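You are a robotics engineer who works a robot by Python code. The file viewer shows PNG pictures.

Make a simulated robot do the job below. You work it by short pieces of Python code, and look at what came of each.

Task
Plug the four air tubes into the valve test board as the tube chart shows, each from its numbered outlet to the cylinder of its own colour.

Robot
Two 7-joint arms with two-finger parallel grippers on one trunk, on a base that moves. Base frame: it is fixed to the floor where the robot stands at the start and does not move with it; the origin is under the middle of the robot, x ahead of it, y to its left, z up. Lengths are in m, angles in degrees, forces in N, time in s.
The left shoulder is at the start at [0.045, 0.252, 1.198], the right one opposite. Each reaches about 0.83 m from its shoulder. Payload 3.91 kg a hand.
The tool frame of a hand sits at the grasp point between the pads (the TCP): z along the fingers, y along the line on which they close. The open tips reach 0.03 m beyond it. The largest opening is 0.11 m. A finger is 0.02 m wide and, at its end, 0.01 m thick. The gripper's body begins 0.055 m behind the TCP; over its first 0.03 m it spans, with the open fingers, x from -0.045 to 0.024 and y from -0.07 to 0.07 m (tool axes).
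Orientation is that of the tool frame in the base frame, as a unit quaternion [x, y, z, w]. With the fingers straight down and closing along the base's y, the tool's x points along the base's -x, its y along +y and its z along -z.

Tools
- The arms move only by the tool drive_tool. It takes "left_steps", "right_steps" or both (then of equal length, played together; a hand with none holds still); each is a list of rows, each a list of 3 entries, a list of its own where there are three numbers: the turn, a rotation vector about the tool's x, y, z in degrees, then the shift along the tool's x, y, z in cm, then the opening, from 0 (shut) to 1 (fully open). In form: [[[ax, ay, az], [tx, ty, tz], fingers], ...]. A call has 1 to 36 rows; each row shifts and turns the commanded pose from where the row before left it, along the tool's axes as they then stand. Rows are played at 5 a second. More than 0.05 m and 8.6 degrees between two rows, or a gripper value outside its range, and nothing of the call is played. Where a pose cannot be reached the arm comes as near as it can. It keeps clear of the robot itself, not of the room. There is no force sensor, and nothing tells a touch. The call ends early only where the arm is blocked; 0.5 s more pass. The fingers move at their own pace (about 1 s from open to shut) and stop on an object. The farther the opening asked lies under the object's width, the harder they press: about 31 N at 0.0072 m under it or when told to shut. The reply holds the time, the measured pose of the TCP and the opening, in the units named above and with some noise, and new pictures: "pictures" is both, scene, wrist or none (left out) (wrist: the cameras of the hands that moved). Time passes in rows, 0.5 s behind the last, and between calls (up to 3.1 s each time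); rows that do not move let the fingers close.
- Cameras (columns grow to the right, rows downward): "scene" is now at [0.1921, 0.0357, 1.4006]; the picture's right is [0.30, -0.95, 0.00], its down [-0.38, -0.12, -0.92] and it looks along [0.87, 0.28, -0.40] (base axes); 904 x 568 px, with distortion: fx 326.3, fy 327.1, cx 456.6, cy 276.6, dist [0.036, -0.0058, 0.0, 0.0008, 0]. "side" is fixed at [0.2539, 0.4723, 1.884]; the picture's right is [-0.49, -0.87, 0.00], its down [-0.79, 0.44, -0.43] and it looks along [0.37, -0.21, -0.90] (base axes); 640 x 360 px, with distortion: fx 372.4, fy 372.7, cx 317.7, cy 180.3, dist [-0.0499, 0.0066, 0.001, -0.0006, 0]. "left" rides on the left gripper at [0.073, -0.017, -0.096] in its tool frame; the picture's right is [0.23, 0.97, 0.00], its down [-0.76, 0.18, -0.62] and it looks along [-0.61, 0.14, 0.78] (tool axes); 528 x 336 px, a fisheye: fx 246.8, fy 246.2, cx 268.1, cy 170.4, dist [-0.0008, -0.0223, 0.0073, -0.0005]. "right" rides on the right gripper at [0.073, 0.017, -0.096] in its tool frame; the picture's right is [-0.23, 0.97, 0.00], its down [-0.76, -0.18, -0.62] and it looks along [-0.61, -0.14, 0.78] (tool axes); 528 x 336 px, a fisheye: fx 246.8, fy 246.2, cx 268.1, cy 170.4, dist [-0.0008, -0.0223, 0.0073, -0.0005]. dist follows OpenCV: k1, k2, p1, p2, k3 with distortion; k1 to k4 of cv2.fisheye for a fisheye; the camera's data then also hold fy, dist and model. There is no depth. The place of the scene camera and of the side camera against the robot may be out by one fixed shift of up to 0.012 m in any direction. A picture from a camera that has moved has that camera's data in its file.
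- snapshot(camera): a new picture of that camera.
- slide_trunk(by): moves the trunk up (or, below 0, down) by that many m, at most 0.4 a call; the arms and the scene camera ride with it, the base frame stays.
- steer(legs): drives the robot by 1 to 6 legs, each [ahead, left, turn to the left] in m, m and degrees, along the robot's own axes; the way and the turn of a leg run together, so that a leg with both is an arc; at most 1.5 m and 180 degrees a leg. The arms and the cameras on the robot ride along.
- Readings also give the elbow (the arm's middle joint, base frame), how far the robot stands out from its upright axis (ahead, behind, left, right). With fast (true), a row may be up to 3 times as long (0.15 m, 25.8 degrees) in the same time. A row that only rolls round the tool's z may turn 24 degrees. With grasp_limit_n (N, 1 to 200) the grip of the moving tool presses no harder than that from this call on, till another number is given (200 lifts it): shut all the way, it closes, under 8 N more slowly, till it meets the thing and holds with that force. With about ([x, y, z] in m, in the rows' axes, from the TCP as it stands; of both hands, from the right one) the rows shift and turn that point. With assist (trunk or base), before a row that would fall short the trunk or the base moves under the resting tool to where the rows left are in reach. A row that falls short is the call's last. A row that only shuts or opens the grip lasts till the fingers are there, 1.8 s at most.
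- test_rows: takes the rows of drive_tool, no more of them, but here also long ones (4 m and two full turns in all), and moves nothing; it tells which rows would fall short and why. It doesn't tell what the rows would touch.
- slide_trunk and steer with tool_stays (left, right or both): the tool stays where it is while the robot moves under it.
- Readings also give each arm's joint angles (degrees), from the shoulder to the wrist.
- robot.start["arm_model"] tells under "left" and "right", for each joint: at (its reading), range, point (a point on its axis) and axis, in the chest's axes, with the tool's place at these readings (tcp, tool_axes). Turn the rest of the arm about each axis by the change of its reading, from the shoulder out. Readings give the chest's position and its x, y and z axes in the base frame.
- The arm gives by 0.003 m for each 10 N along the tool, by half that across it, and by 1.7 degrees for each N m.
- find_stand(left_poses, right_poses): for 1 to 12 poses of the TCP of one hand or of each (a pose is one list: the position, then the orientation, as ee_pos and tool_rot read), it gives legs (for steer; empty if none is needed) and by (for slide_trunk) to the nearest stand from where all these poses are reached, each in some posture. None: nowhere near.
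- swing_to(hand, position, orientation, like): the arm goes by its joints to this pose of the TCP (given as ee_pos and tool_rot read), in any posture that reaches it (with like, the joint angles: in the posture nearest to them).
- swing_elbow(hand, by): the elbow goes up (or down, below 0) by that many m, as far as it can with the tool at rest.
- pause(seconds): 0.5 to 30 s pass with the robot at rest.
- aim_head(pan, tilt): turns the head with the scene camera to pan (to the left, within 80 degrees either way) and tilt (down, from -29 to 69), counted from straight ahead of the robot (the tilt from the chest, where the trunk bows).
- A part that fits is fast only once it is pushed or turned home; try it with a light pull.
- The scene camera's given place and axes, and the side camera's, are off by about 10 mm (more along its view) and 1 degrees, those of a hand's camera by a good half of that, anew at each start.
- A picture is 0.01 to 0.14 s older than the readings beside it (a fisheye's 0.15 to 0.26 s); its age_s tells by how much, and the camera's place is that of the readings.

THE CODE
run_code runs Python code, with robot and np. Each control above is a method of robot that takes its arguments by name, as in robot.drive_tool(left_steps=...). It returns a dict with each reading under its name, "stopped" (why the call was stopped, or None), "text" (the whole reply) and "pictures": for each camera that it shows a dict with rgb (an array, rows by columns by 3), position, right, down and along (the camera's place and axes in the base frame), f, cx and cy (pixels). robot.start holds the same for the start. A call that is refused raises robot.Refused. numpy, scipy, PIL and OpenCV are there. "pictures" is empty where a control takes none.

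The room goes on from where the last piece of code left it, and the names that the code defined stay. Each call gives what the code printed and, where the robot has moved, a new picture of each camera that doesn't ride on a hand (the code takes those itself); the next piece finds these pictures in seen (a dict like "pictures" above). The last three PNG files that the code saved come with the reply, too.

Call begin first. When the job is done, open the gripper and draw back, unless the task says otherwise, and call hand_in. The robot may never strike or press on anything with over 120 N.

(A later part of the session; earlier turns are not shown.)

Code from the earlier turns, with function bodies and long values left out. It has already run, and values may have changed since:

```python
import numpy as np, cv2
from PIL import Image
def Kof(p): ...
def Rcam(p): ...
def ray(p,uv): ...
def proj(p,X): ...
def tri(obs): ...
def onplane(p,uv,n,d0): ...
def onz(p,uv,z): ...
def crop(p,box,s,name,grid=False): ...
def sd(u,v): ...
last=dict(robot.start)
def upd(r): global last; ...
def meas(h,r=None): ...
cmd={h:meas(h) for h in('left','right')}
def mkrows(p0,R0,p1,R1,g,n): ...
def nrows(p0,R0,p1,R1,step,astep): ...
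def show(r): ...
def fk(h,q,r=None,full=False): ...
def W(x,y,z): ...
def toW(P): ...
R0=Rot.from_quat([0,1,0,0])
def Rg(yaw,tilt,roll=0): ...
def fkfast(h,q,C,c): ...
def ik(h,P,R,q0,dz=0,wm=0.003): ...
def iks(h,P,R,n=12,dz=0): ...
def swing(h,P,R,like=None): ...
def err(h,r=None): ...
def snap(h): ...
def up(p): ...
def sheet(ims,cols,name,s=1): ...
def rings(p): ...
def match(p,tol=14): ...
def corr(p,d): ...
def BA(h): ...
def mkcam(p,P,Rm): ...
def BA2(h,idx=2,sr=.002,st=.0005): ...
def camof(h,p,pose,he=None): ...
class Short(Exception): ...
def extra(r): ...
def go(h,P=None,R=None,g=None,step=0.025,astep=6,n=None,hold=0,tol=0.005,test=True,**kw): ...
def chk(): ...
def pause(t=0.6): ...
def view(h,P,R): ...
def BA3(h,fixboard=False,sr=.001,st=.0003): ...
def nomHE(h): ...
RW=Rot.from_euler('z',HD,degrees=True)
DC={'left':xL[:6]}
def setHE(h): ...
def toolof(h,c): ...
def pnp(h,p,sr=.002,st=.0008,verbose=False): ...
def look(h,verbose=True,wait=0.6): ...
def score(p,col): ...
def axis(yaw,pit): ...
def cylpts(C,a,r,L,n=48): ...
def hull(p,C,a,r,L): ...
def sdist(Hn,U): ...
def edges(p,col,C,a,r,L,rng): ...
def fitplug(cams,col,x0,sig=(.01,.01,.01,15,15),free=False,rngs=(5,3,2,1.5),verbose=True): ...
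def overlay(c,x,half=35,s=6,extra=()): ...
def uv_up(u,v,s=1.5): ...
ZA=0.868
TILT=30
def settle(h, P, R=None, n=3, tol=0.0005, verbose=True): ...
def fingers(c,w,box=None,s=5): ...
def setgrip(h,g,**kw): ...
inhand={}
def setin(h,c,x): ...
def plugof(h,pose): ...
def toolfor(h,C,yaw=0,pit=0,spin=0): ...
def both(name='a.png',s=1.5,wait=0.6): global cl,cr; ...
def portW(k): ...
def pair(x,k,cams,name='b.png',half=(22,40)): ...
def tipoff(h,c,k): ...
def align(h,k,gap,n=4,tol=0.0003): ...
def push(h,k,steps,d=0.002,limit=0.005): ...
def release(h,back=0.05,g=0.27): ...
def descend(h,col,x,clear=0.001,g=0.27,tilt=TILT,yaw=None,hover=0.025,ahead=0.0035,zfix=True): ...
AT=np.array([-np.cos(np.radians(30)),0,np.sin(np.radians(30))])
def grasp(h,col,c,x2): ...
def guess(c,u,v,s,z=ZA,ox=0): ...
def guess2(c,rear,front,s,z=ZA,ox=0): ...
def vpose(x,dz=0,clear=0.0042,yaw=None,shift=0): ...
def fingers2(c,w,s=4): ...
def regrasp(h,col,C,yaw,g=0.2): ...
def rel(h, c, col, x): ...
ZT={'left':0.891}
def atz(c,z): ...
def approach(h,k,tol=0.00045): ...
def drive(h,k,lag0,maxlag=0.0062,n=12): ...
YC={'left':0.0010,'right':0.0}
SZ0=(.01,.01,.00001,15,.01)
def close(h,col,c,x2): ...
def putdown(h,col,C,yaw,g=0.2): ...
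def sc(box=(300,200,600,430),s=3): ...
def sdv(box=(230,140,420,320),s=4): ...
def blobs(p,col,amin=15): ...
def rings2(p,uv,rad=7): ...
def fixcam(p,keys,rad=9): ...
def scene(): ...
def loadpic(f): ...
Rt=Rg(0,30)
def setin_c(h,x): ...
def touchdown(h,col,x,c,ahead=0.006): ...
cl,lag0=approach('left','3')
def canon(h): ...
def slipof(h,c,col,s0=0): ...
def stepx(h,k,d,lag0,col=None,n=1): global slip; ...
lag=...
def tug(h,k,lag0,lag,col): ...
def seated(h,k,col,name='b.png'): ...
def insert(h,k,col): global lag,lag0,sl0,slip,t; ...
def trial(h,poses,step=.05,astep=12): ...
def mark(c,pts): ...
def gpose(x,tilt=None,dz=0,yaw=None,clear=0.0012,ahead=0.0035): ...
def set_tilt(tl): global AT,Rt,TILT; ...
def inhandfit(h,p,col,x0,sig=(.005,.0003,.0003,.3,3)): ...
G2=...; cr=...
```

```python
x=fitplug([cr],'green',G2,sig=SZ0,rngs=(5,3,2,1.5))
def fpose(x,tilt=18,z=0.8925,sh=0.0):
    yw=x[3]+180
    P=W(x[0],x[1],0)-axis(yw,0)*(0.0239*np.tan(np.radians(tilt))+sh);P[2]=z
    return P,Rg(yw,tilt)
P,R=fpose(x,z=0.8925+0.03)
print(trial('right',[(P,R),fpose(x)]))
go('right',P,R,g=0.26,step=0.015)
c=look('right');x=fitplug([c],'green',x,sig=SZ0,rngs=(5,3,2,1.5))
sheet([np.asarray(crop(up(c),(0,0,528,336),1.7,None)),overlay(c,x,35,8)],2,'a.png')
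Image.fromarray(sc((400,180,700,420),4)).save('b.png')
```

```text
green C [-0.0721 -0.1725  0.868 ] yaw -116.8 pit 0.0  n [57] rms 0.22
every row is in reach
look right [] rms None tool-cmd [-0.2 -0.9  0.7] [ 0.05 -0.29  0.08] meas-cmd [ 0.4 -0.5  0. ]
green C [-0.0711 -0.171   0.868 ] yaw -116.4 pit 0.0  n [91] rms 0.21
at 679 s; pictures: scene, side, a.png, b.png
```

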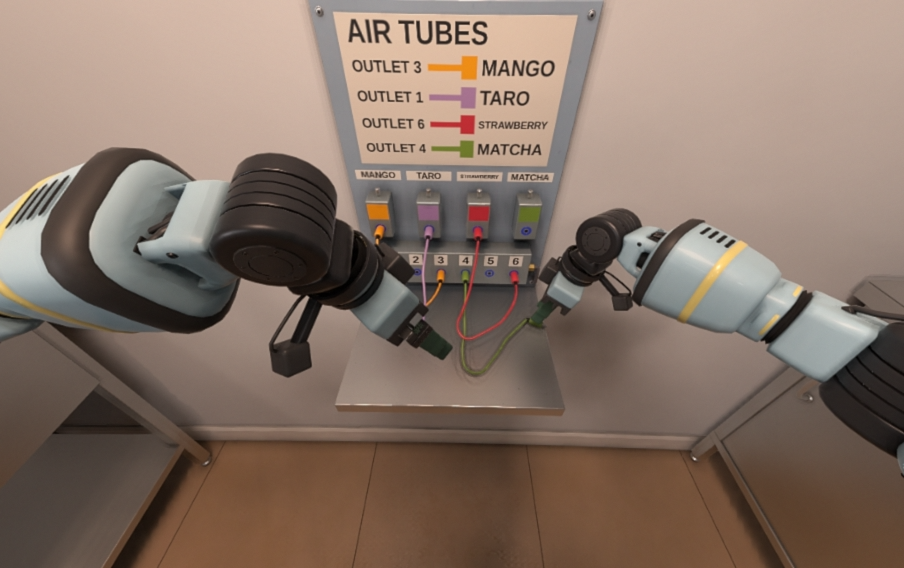

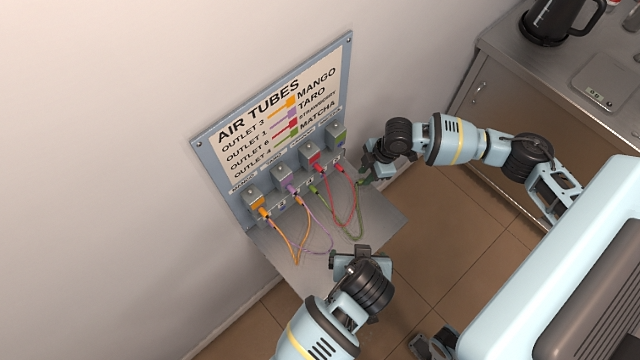

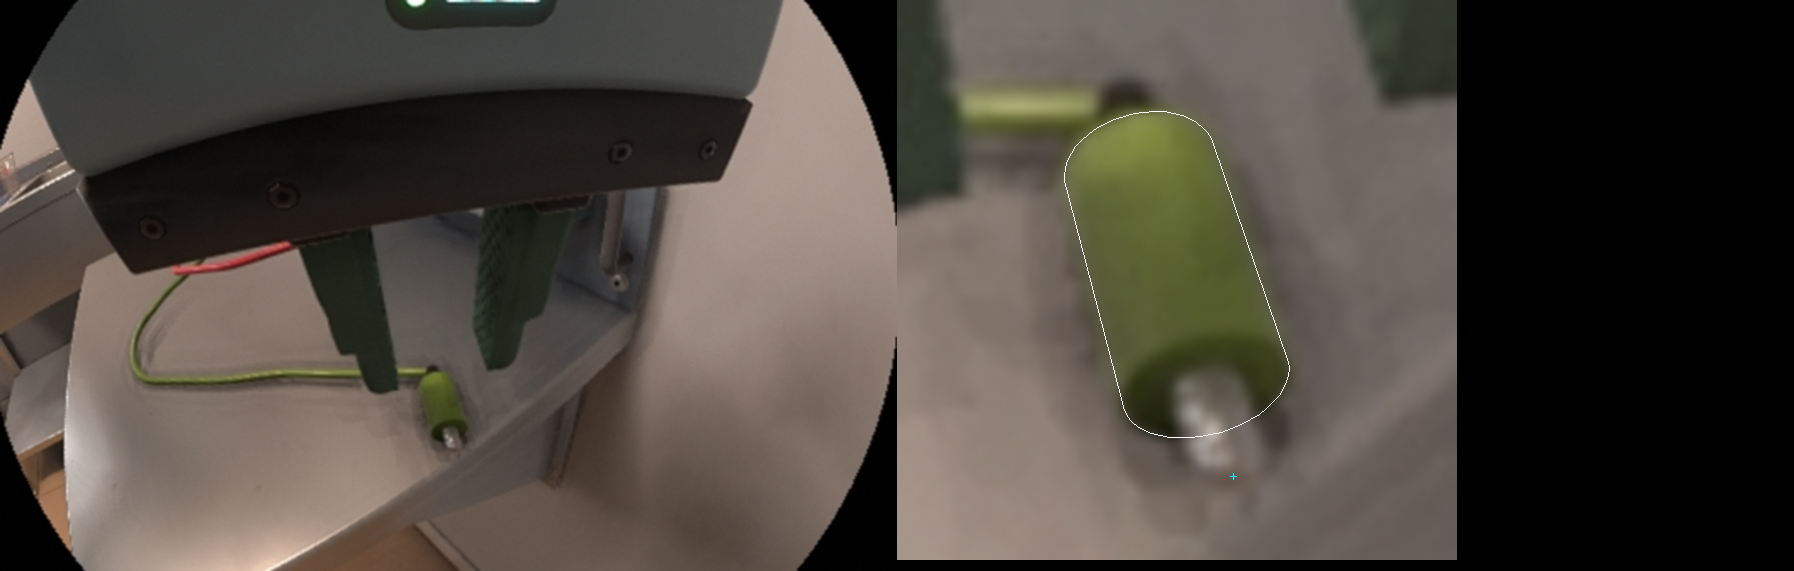

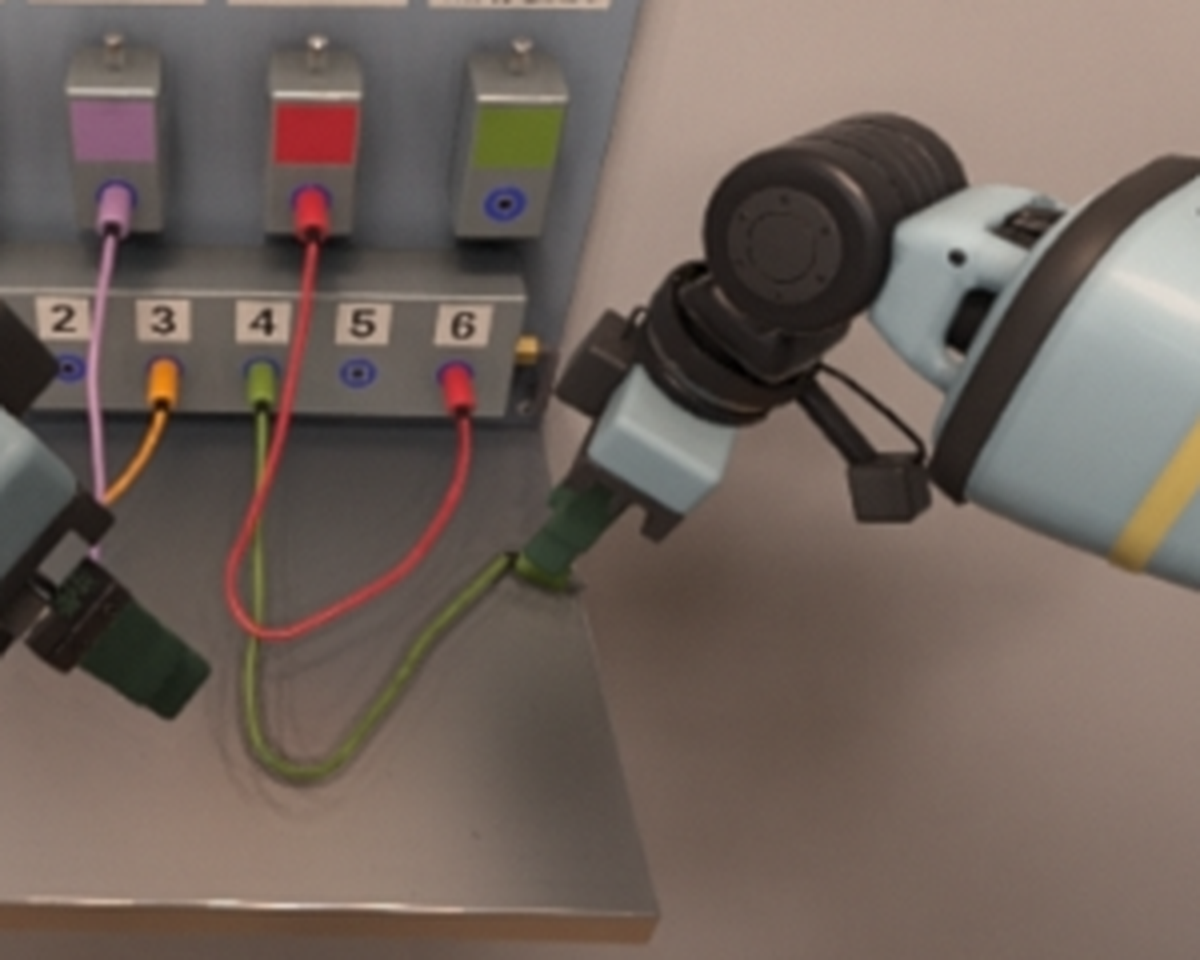

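```python
P,R=fpose(x,sh=0.002);off=cmd['right'][0]-c['tool'][0];off[2]=0
go('right',P+off,R,step=0.007)
c=look('right');x2=fitplug([c],'green',x,sig=SZ0,rngs=(4,3,2,1.5))
setin('right',c,x2)
sheet([np.asarray(crop(up(c),(0,0,528,336),1.7,None)),overlay(c,x2,35,8)],2,'a.png')
Image.fromarray(sc((400,180,700,420),4)).save('b.png')
```

```text
look right [] rms None tool-cmd [-1.2  0.4  1.8] [ 0.12 -0.25  0.12] meas-cmd [-2.6 -0.1 -0.6]
green C [-0.0706 -0.1693  0.868 ] yaw -116.1 pit 0.0  n [96] rms 0.33
inhand right [-2.05 -1.13 28.34] [ 0.95  -0.002 -0.313]
at 681 s; pictures: scene, side, a.png, b.png
```

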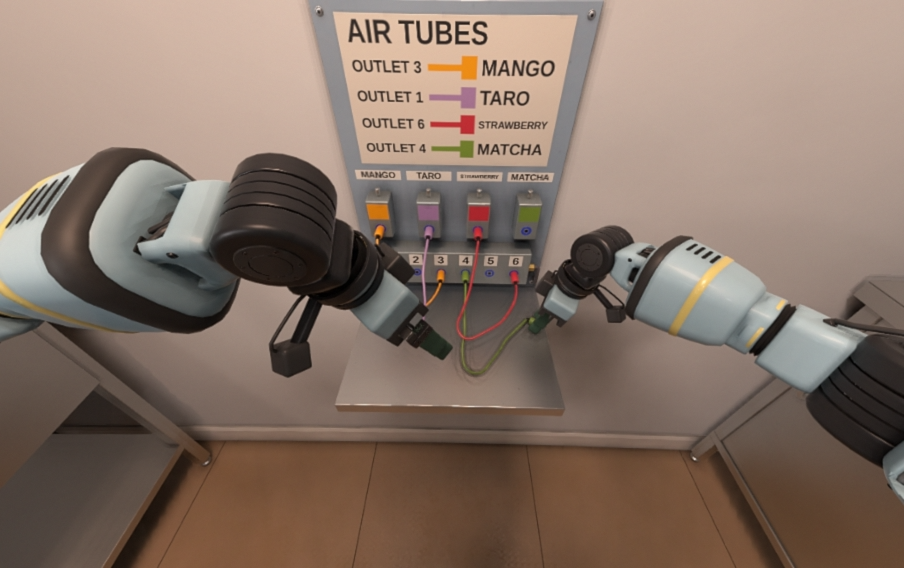

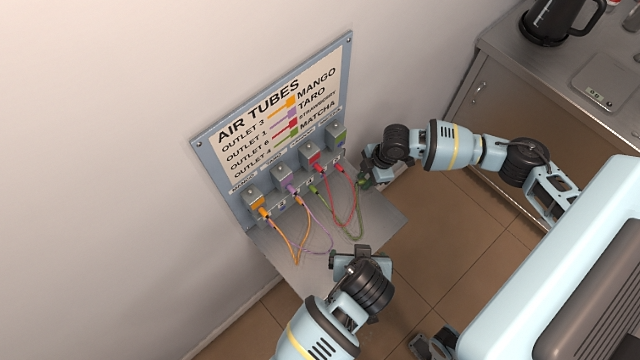

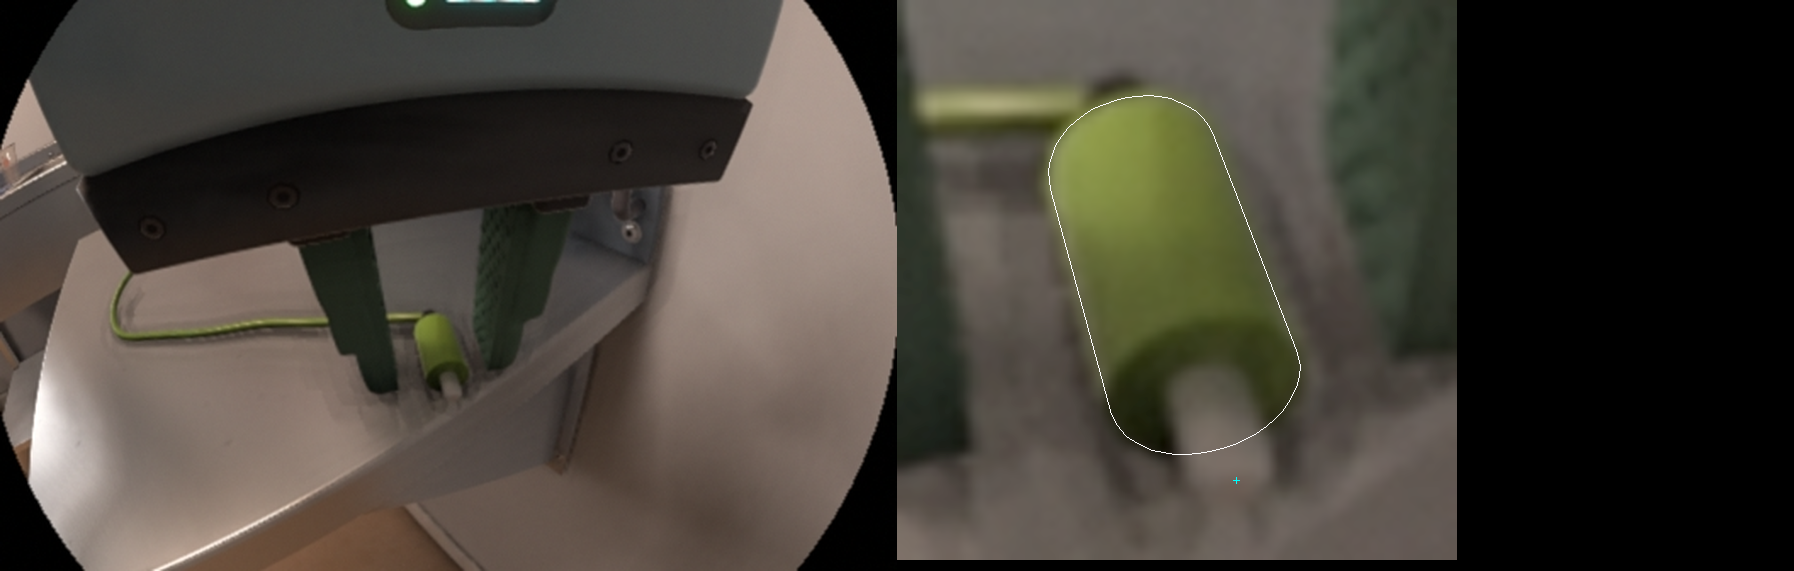

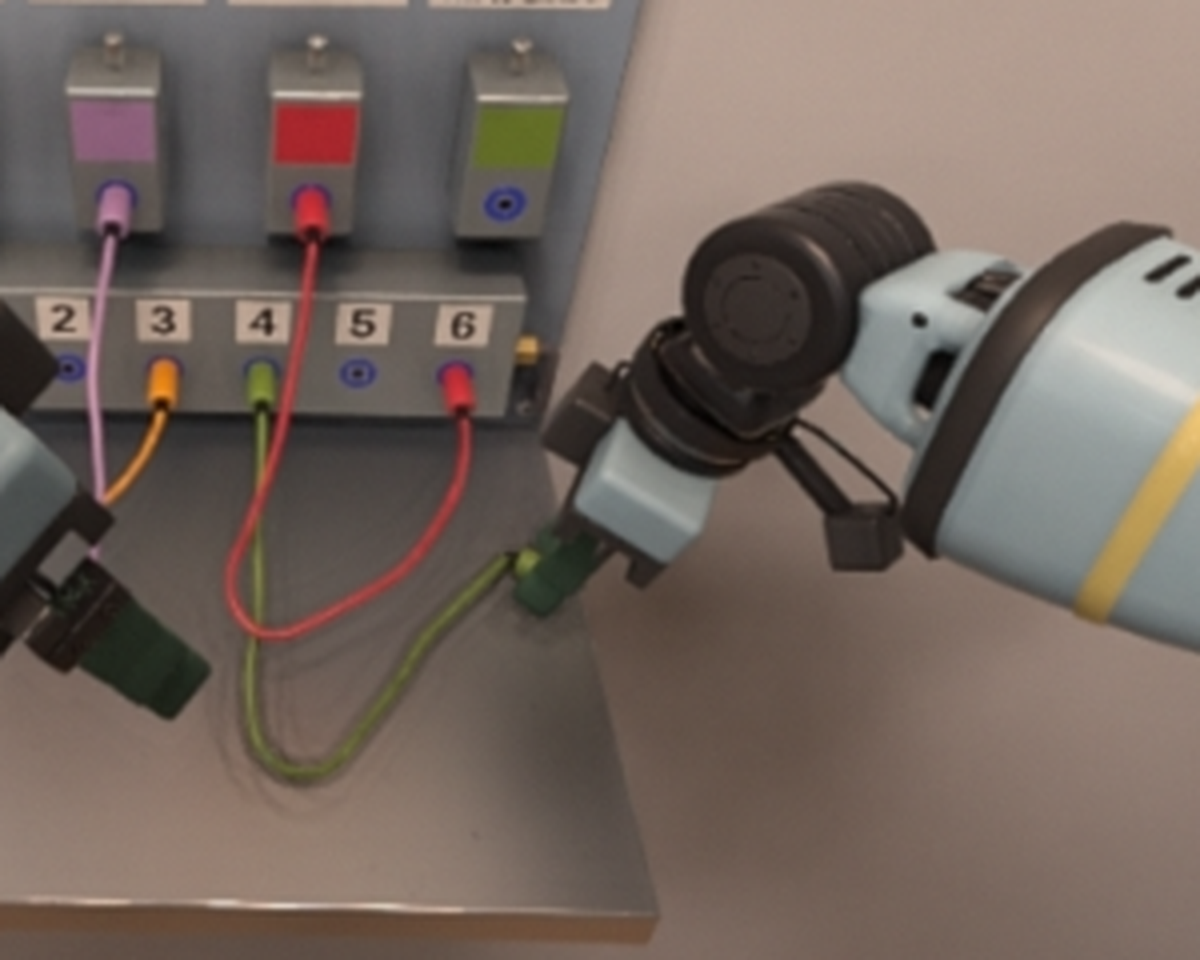

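```python
go('right',cmd['right'][0]+[0,0,-0.0015]+axis(63,0)*0.001,n=1)
setgrip('right',0.0,grasp_limit_n=12)
c=look('right');x3=fitplug([atz(c,0.892)],'green',x2,sig=SZ0,rngs=(4,3,2,1.5));setin('right',atz(c,0.892),x3)
im0=overlay(atz(c,0.892),x3,35,8)
go('right',cmd['right'][0]+[0,0,0.012],step=0.004)
c=look('right');print(last['right_width'])
sheet([im0,overlay(c,plugof('right',c['tool']),35,8)],2,'a.png')
Image.fromarray(sc((400,180,700,420),4)).save('b.png')
```

```text
right width 0.0132 
look right [] rms None tool-cmd [-1.4 -0.7  1.2] [-0.06 -0.08  0.18] meas-cmd [-2.6 -0.4  1.2]
green C [-0.0723 -0.1708  0.868 ] yaw -115.8 pit 0.0  n [83] rms 0.47
inhand right [-0.93  0.04 25.53] [ 0.951 -0.008 -0.309]
look right [] rms None tool-cmd [-1.1 -1.   2.4] [-0.04  0.06  0.14] meas-cmd [-2.3 -0.7  0.7]
0.0132
at 685 s; pictures: scene, side, a.png, b.png
```

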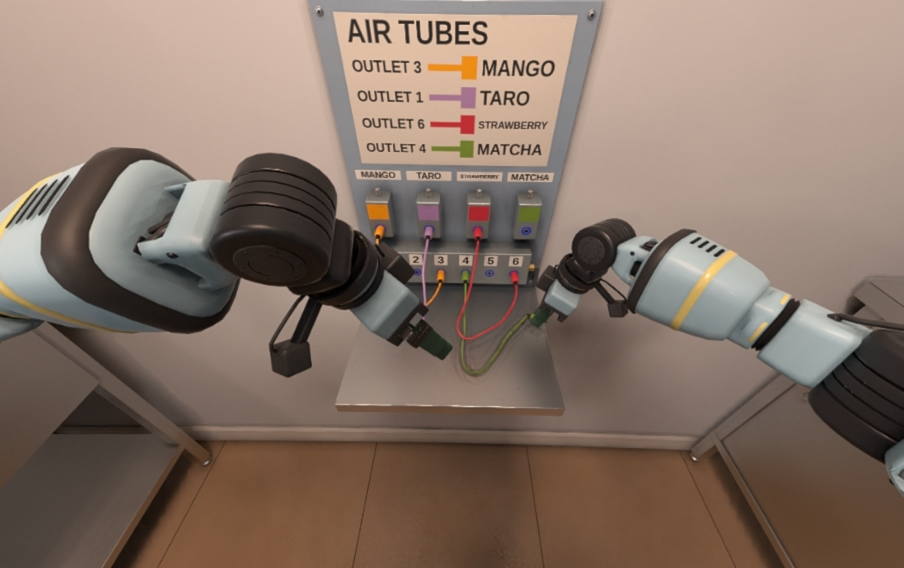

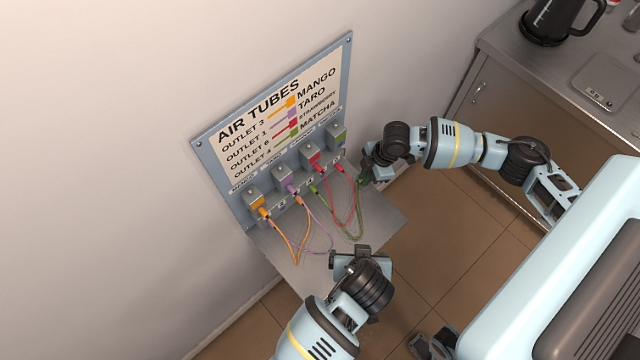

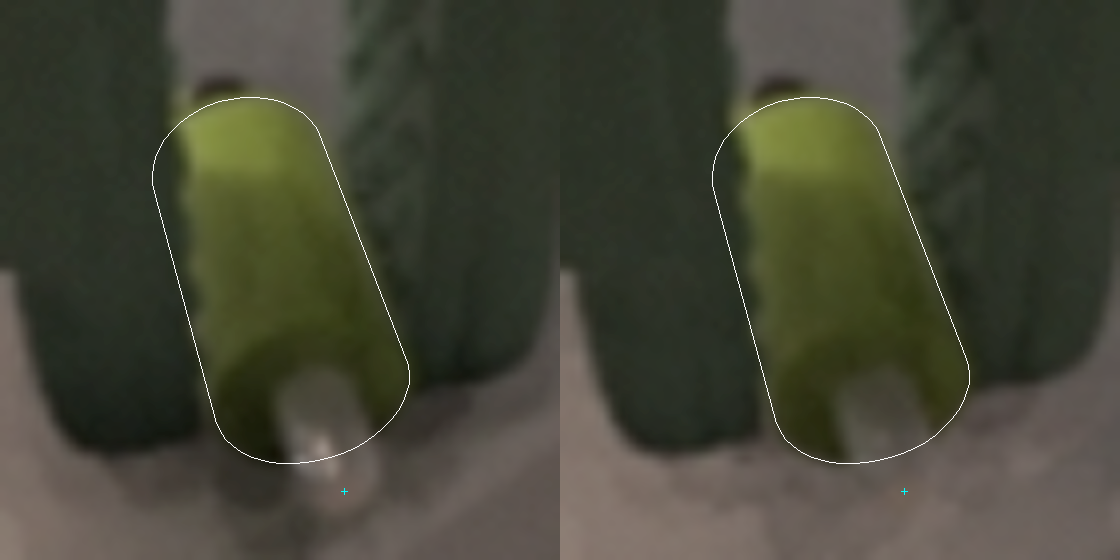

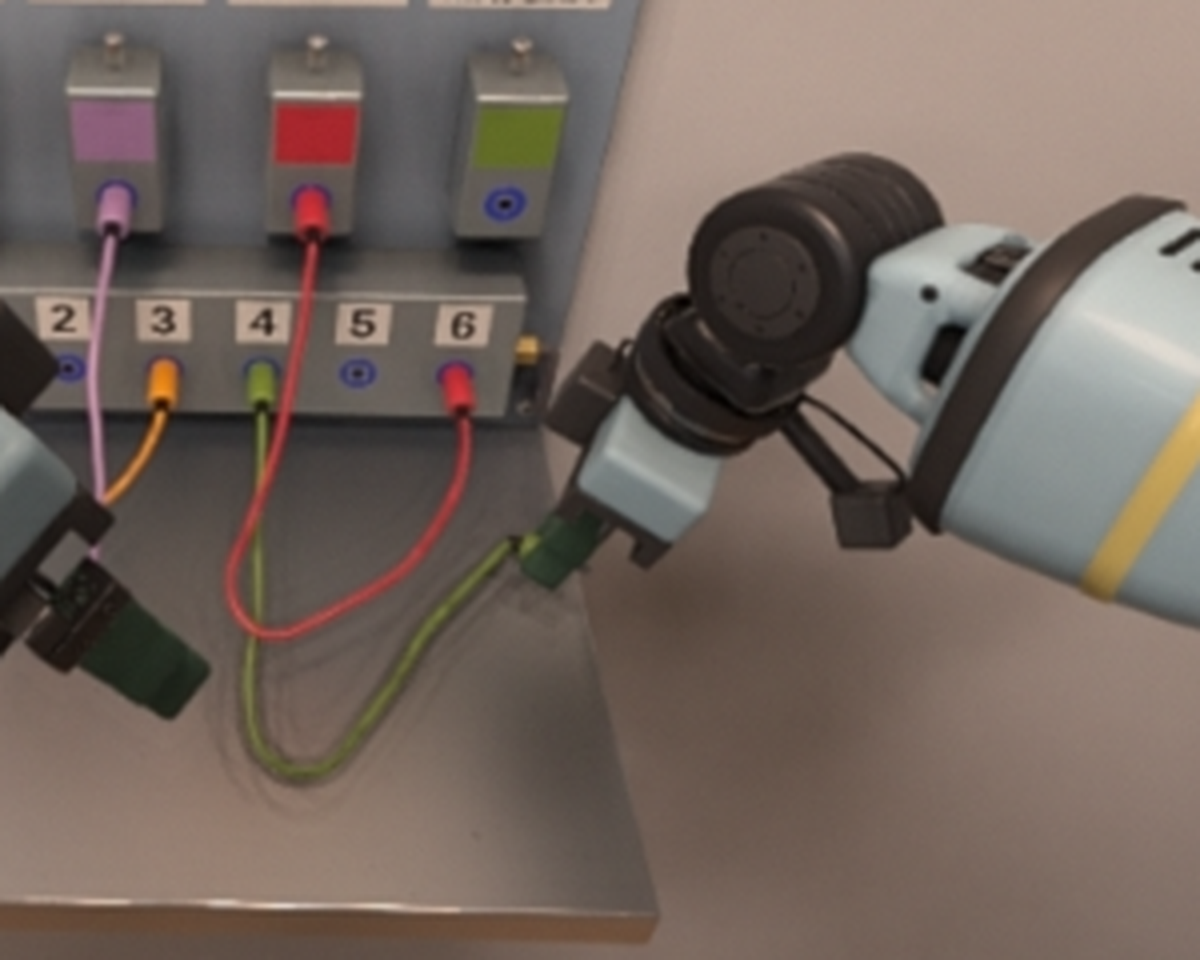

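```python
cs=scene();cl=look('left')
csd=robot.snapshot(camera='side')['pictures']['side']
try: csd=corr(csd,DC['side'])
except Exception as e: print('no side corr',e)
from scipy import ndimage as ndi
def cmask(c,col):
    hsv=cv2.cvtColor(c['rgb'],cv2.COLOR_RGB2HSV).astype(int);H,S,V=hsv[...,0],hsv[...,1],hsv[...,2]
    if col=='red': return ((H<4)|(H>170))&(S>115)&(V>90)
    return (H>26)&(H<48)&(S>90)&(V>55)
def carve(cams,col,thr=1.2):
    g=np.stack(np.meshgrid(np.arange(-0.30,-0.025,0.002),np.arange(-0.22,0.05,0.002),np.arange(0.84,1.06,0.002),indexing='ij'),-1).reshape(-1,3)
    X=RW.apply(g)+W(0,0,0);keep=np.ones(len(X),bool)
    for c in cams:
        D=ndi.distance_transform_edt(~cmask(c,col));U=np.array(proj(c,X)).reshape(-1,2)
        d=ndi.map_coordinates(D,[U[:,1],U[:,0]],order=1,cval=99);k=d<thr;X=X[k];g=g[k]
    return g
g=carve([cs,cl,csd],'red',1.5);print(len(g))
def tview(gs,name='a.png'):
    im=np.full((900,1700,3),255,np.uint8)
    f1=lambda p:(int(450-p[1]*2000),int(100-p[0]*2000));f2=lambda p:(int(1600+p[0]*2000),int(800-(p[2]-0.8)*2000))
    for v in np.arange(-0.3,0.051,0.05):
        cv2.line(im,f1([v,0.2]),f1([v,-0.22]),(220,220,220));cv2.putText(im,'%.2f'%v,f1([v,0.22]),0,.5,(0,0,0));cv2.line(im,f2([v,0,0.8]),f2([v,0,1.1]),(220,220,220));cv2.putText(im,'%.2f'%v,f2([v,0,0.79]),0,.5,(0,0,0))
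    for v in np.arange(-0.2,0.21,0.05): cv2.line(im,f1([0.04,v]),f1([-0.3,v]),(220,220,220));cv2.putText(im,'%.2f'%v,f1([-0.31,v]),0,.5,(0,0,0))
    for v in np.arange(0.8,1.11,0.05): cv2.line(im,f2([-0.3,0,v]),f2([0.04,0,v]),(220,220,220));cv2.putText(im,'%.2f'%v,f2([-0.33,0,v]),0,.5,(0,0,0))
    cv2.rectangle(im,f1([0.04,0.18]),f1([-0.237,-0.18]),(0,0,0))
    for g,col in gs:
        for p in g: cv2.circle(im,f1(p),1,col,-1);cv2.circle(im,f2(p),1,col,-1)
    Image.fromarray(im).save(name)
gg=carve([cs,cl,csd],'green',1.5)
gred=g
tview([(g,(255,0,0)),(gg,(0,150,0))])
```

```text
look left ['2'] rms 0.01 tool-cmd [-3.8  1.   1.4] [0.06 0.34 0.07] meas-cmd [-2.9  0.2  1.3]
no side corr 'side'
2534
at 685 s; pictures: scene, side, a.png
```

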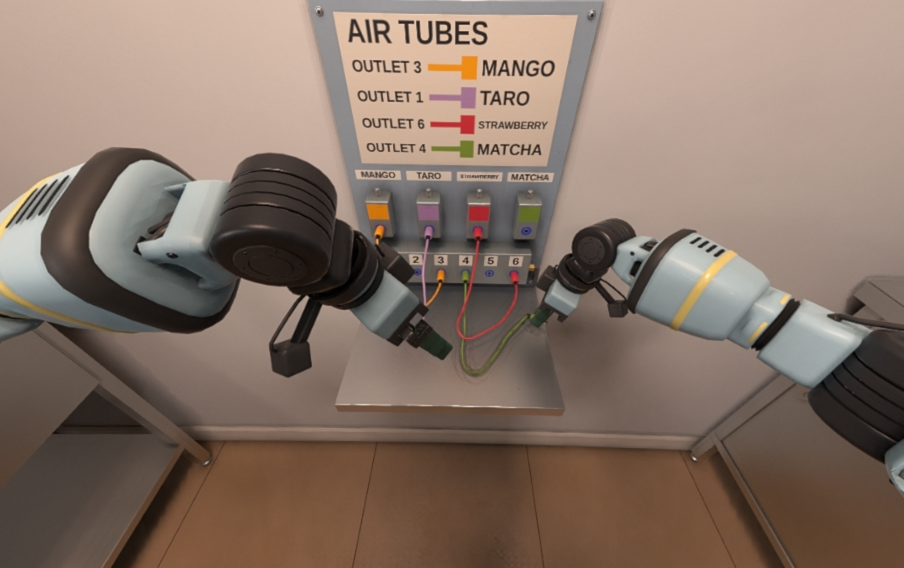

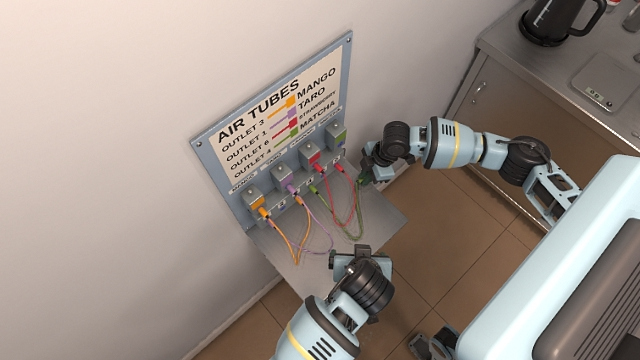

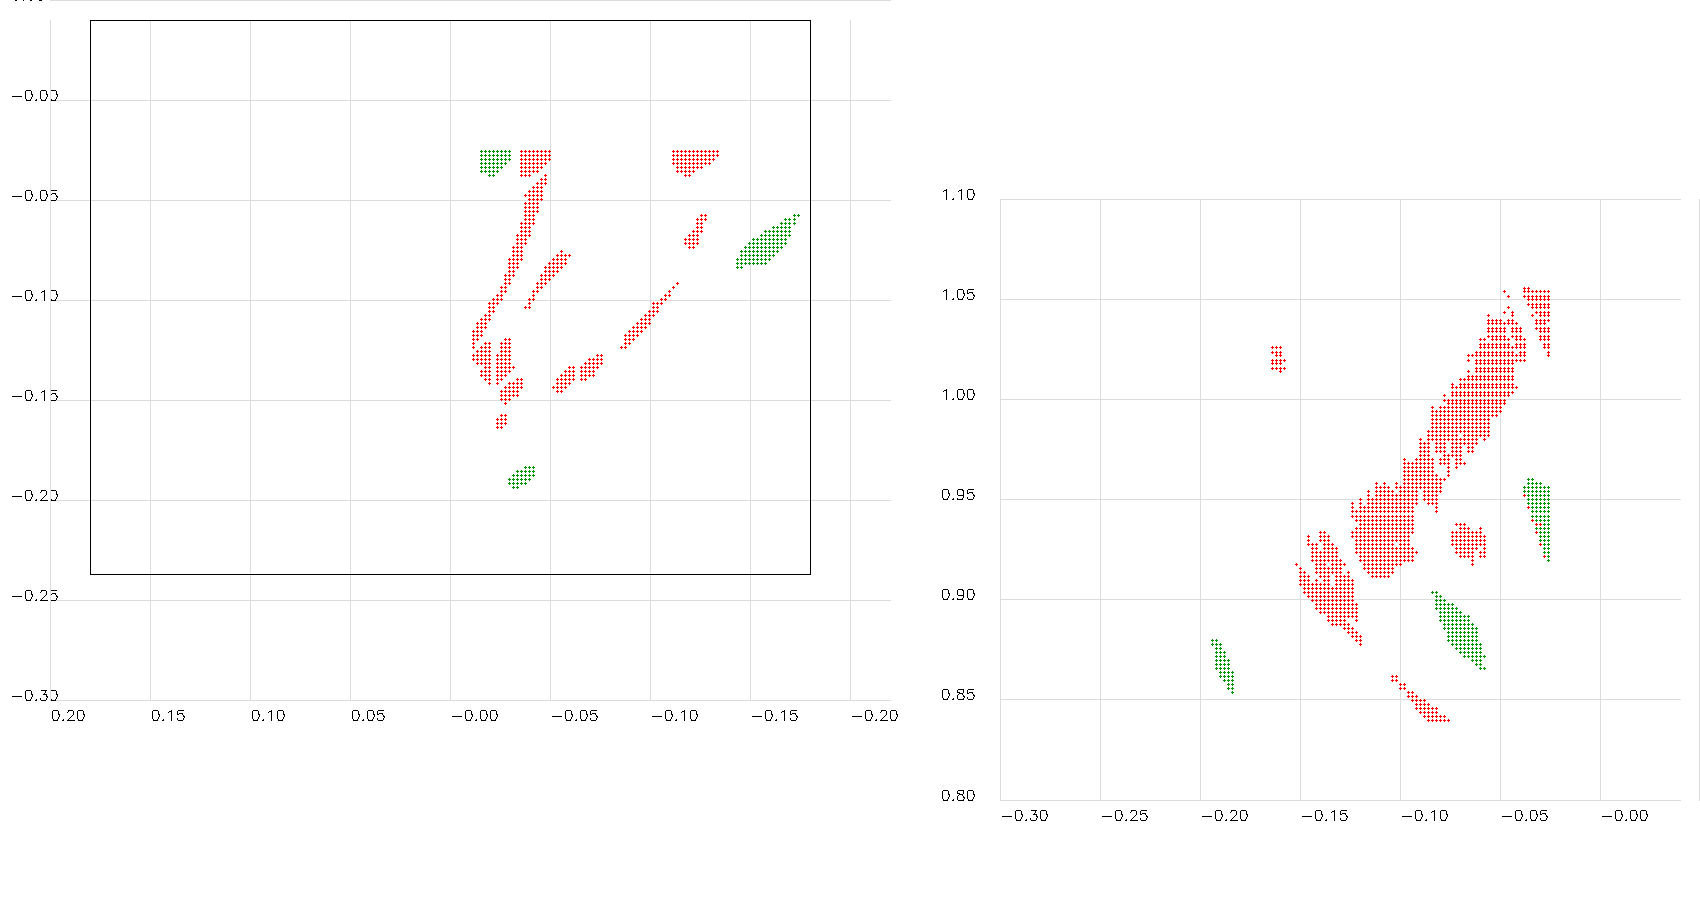

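```python
def ftool(C,yaw,tilt=18):
    R=Rg(yaw+180,tilt);return W(*C)-R.apply(inhand['right'][0]),R
w=[ftool([-0.125,-0.175,0.885],-105),ftool([-0.165,-0.17,0.885],-65),ftool([-0.175,-0.15,0.882],-10)]
print(trial('right',w))
for P,R in w[:2]: go('right',P,R,step=0.012)
c=look('right');print(last['right_width'],last['right_joint angles'])
sheet([np.asarray(crop(up(c),(0,0,528,336),1.7,None)),overlay(c,plugof('right',c['tool']),35,8)],2,'a.png')
Image.fromarray(sc((400,200,700,440),4)).save('b.png')
```

```text
every row is in reach
look right [] rms None tool-cmd [-0.3 -2.3  1.7] [-0.01 -0.2  -0.19] meas-cmd [-1.3 -1.2  0.4]
0.0132 [90.2, 36.5, -78.5, 83.7, 91.4, -81.3, -70.2]
at 689 s; pictures: scene, side, a.png, b.png
```

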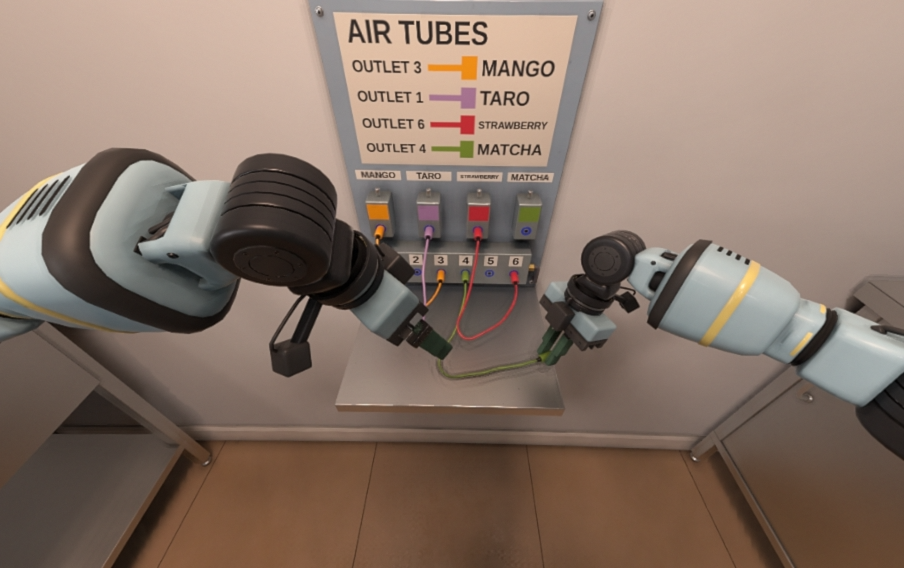

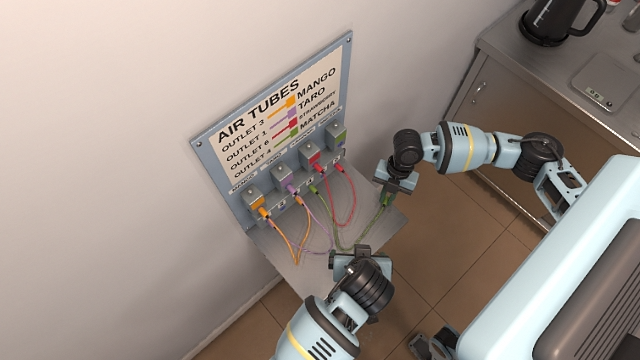

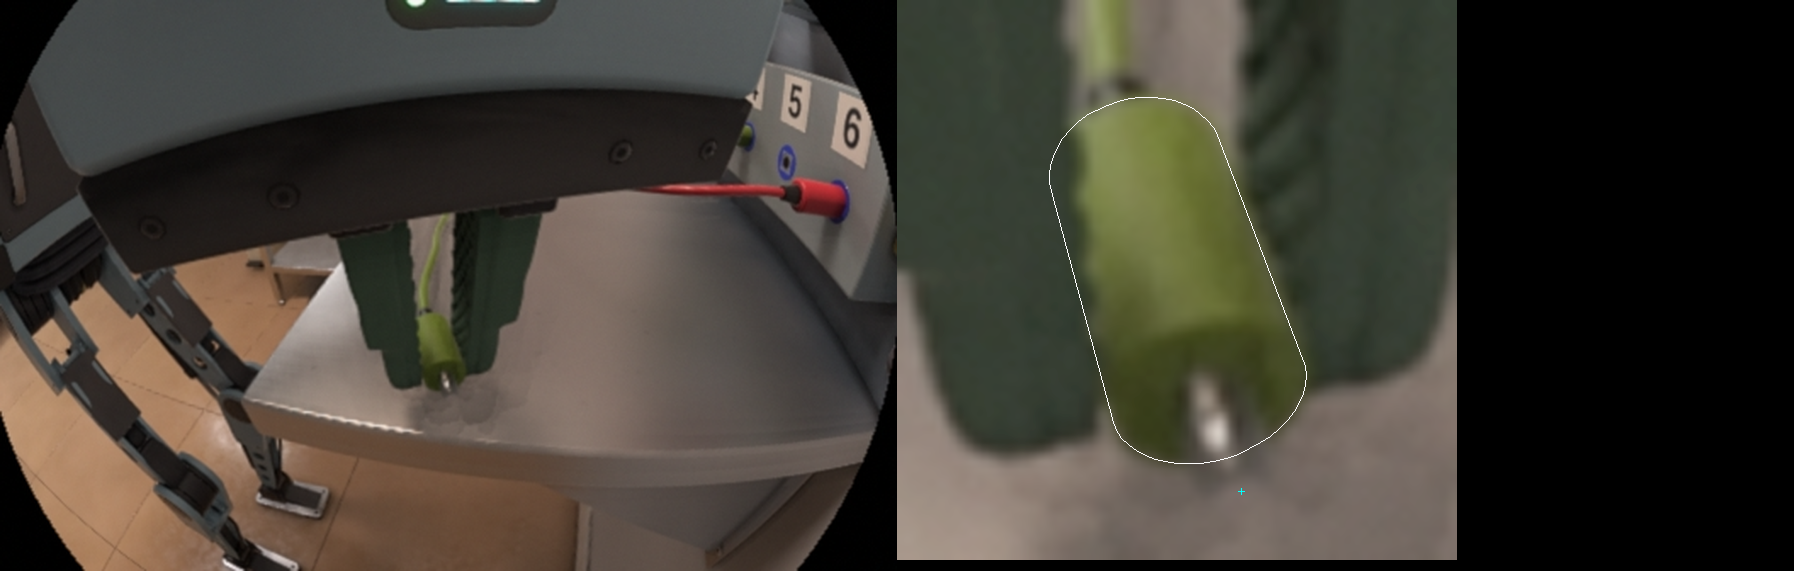

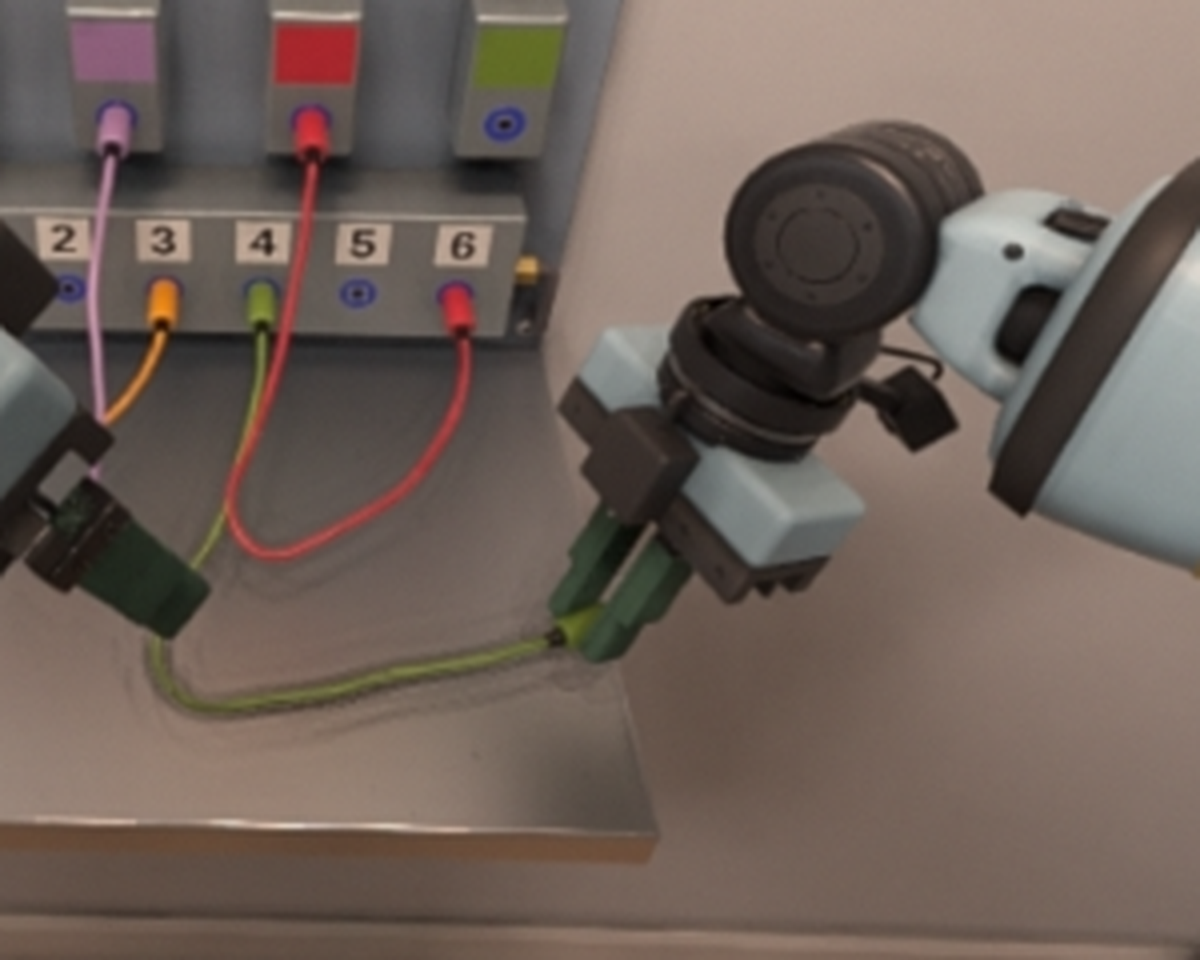

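```python
w=[ftool([-0.188,-0.115,0.885],-55),ftool([-0.185,-0.135,0.880],-20),ftool([-0.185,-0.135,0.8705],-20)]
print(trial('right',w))
for P,R in w: go('right',P,R,step=0.008)
c=look('right');print(last['right_width'],last['right_joint angles'],plugof('right',c['tool']))
sheet([np.asarray(crop(up(c),(0,0,528,336),1.7,None)),overlay(c,plugof('right',c['tool']),35,8)],2,'a.png')
Image.fromarray(sc((400,200,700,440),4)).save('b.png')
```

```text
every row is in reach
look right [] rms None tool-cmd [-1.  -1.4  1.2] [-0.1   0.07 -0.17] meas-cmd [-1.9 -1.3  1.1]
0.0132 [92.1, 25.3, -82.5, 75.3, 91.4, -92.1, -110.3] [ -0.186   -0.1365   0.8717 -19.7312  -0.0471]
at 694 s; pictures: scene, side, a.png, b.png
```

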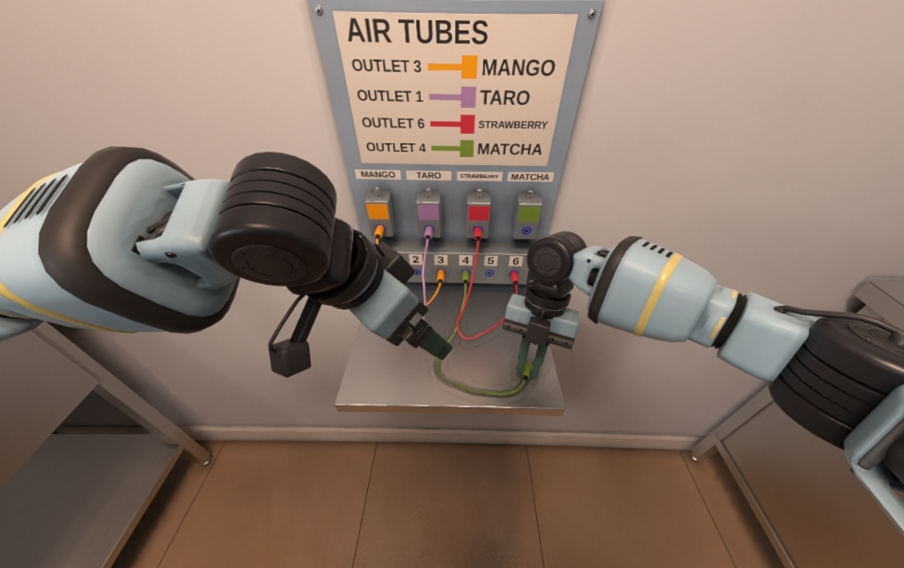

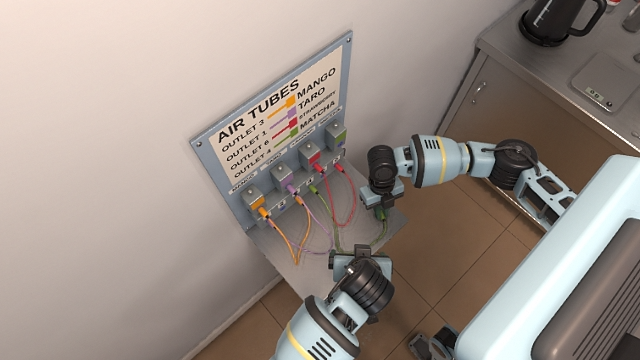

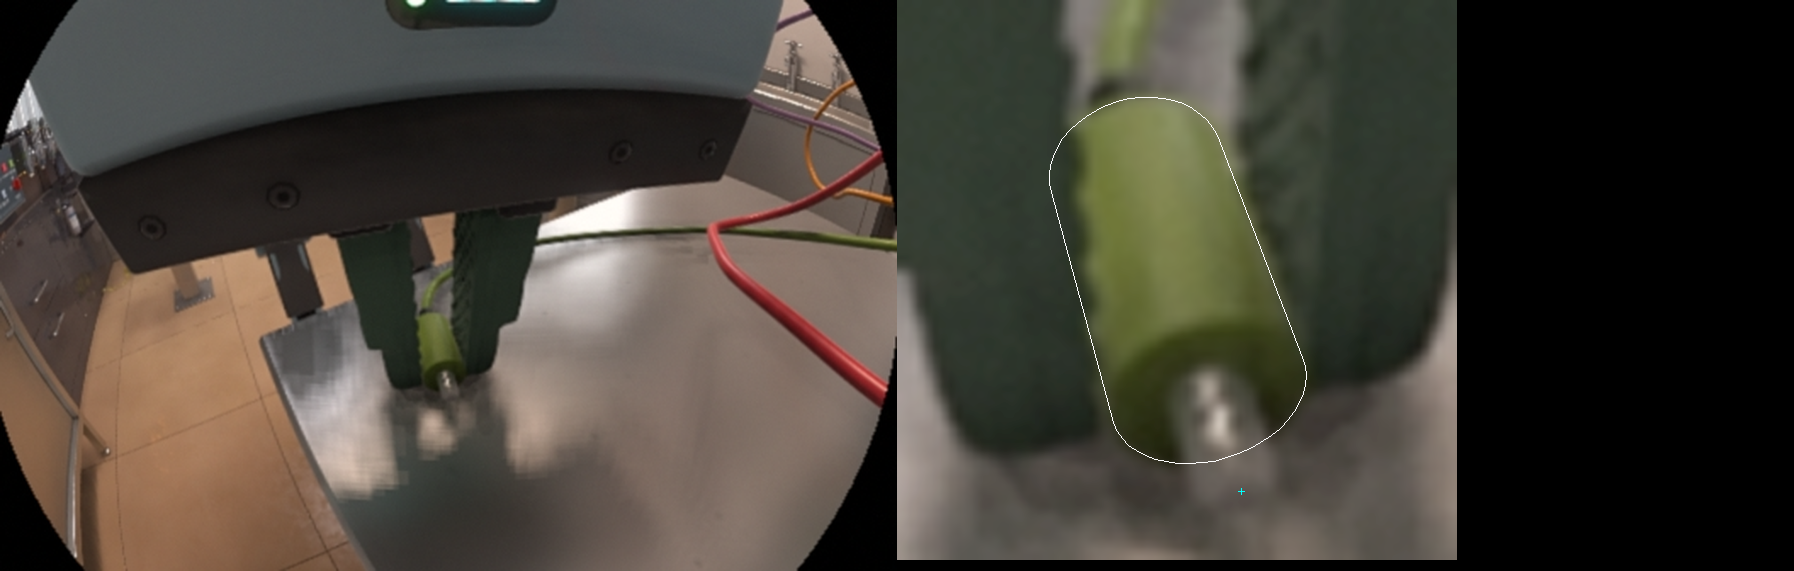

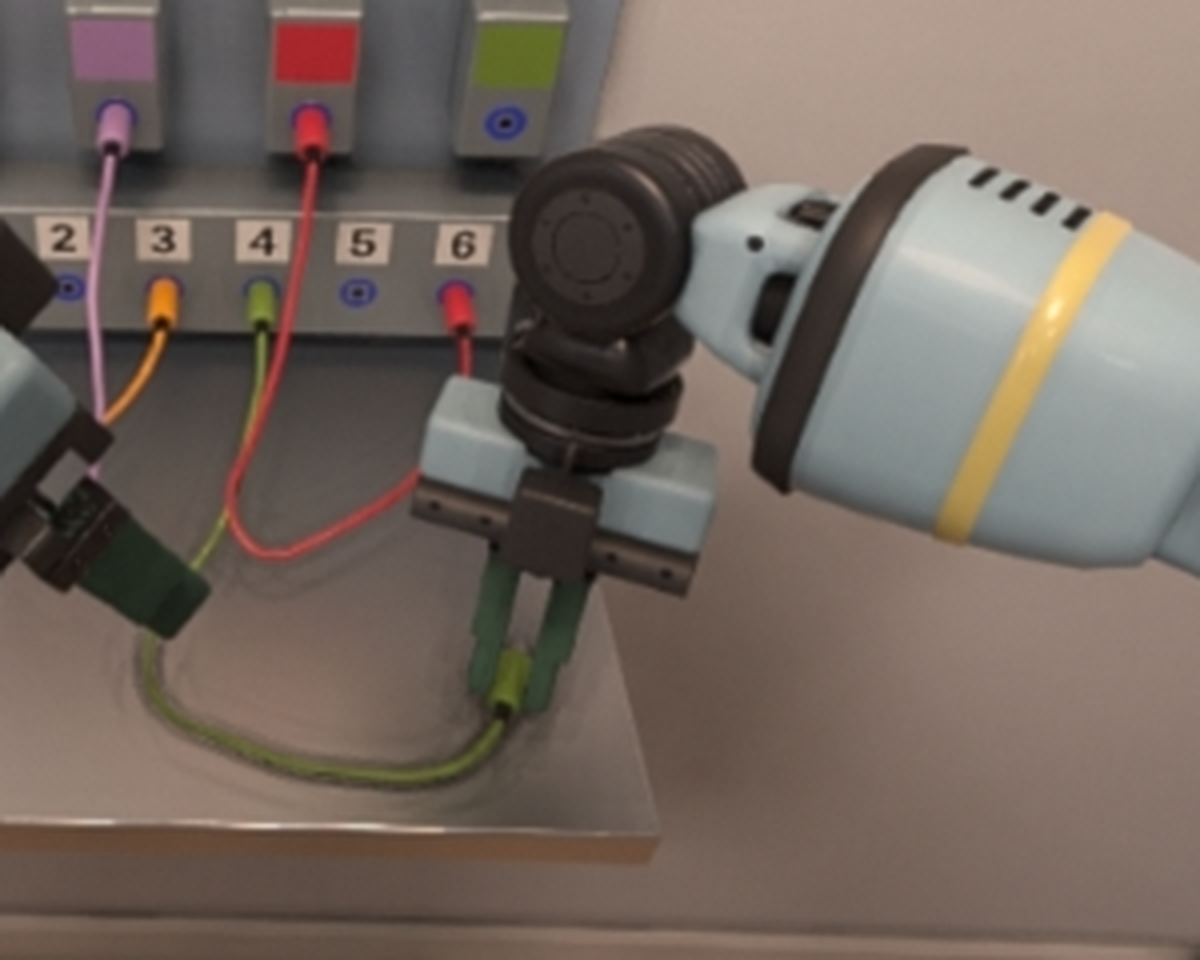

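```python
go('right',cmd['right'][0]+[0,0,-0.003],n=1)
setgrip('right',0.19)
go('right',cmd['right'][0]+[0,0,0.002],n=1)
c=look('right');x=plugof('right',c['tool']);x[2]=ZA+0.0003;x[4]=0
x=fitplug([c],'green',x,sig=SZ0,rngs=(6,4,3,2,1.5))
sheet([np.asarray(crop(up(c),(0,0,528,336),1.7,None)),overlay(c,x,35,8)],2,'a.png')
Image.fromarray(sc((400,200,700,440),4)).save('b.png')
```

```text
right width 0.0208 
look right [] rms None tool-cmd [-0.5 -1.6  0.3] [-0.07  0.08 -0.11] meas-cmd [-1.5 -1.7 -0.2]
green C [-0.1849 -0.1366  0.8683] yaw -39.2 pit -0.0  n [106] rms 0.23
at 696 s; pictures: scene, side, a.png, b.png
```

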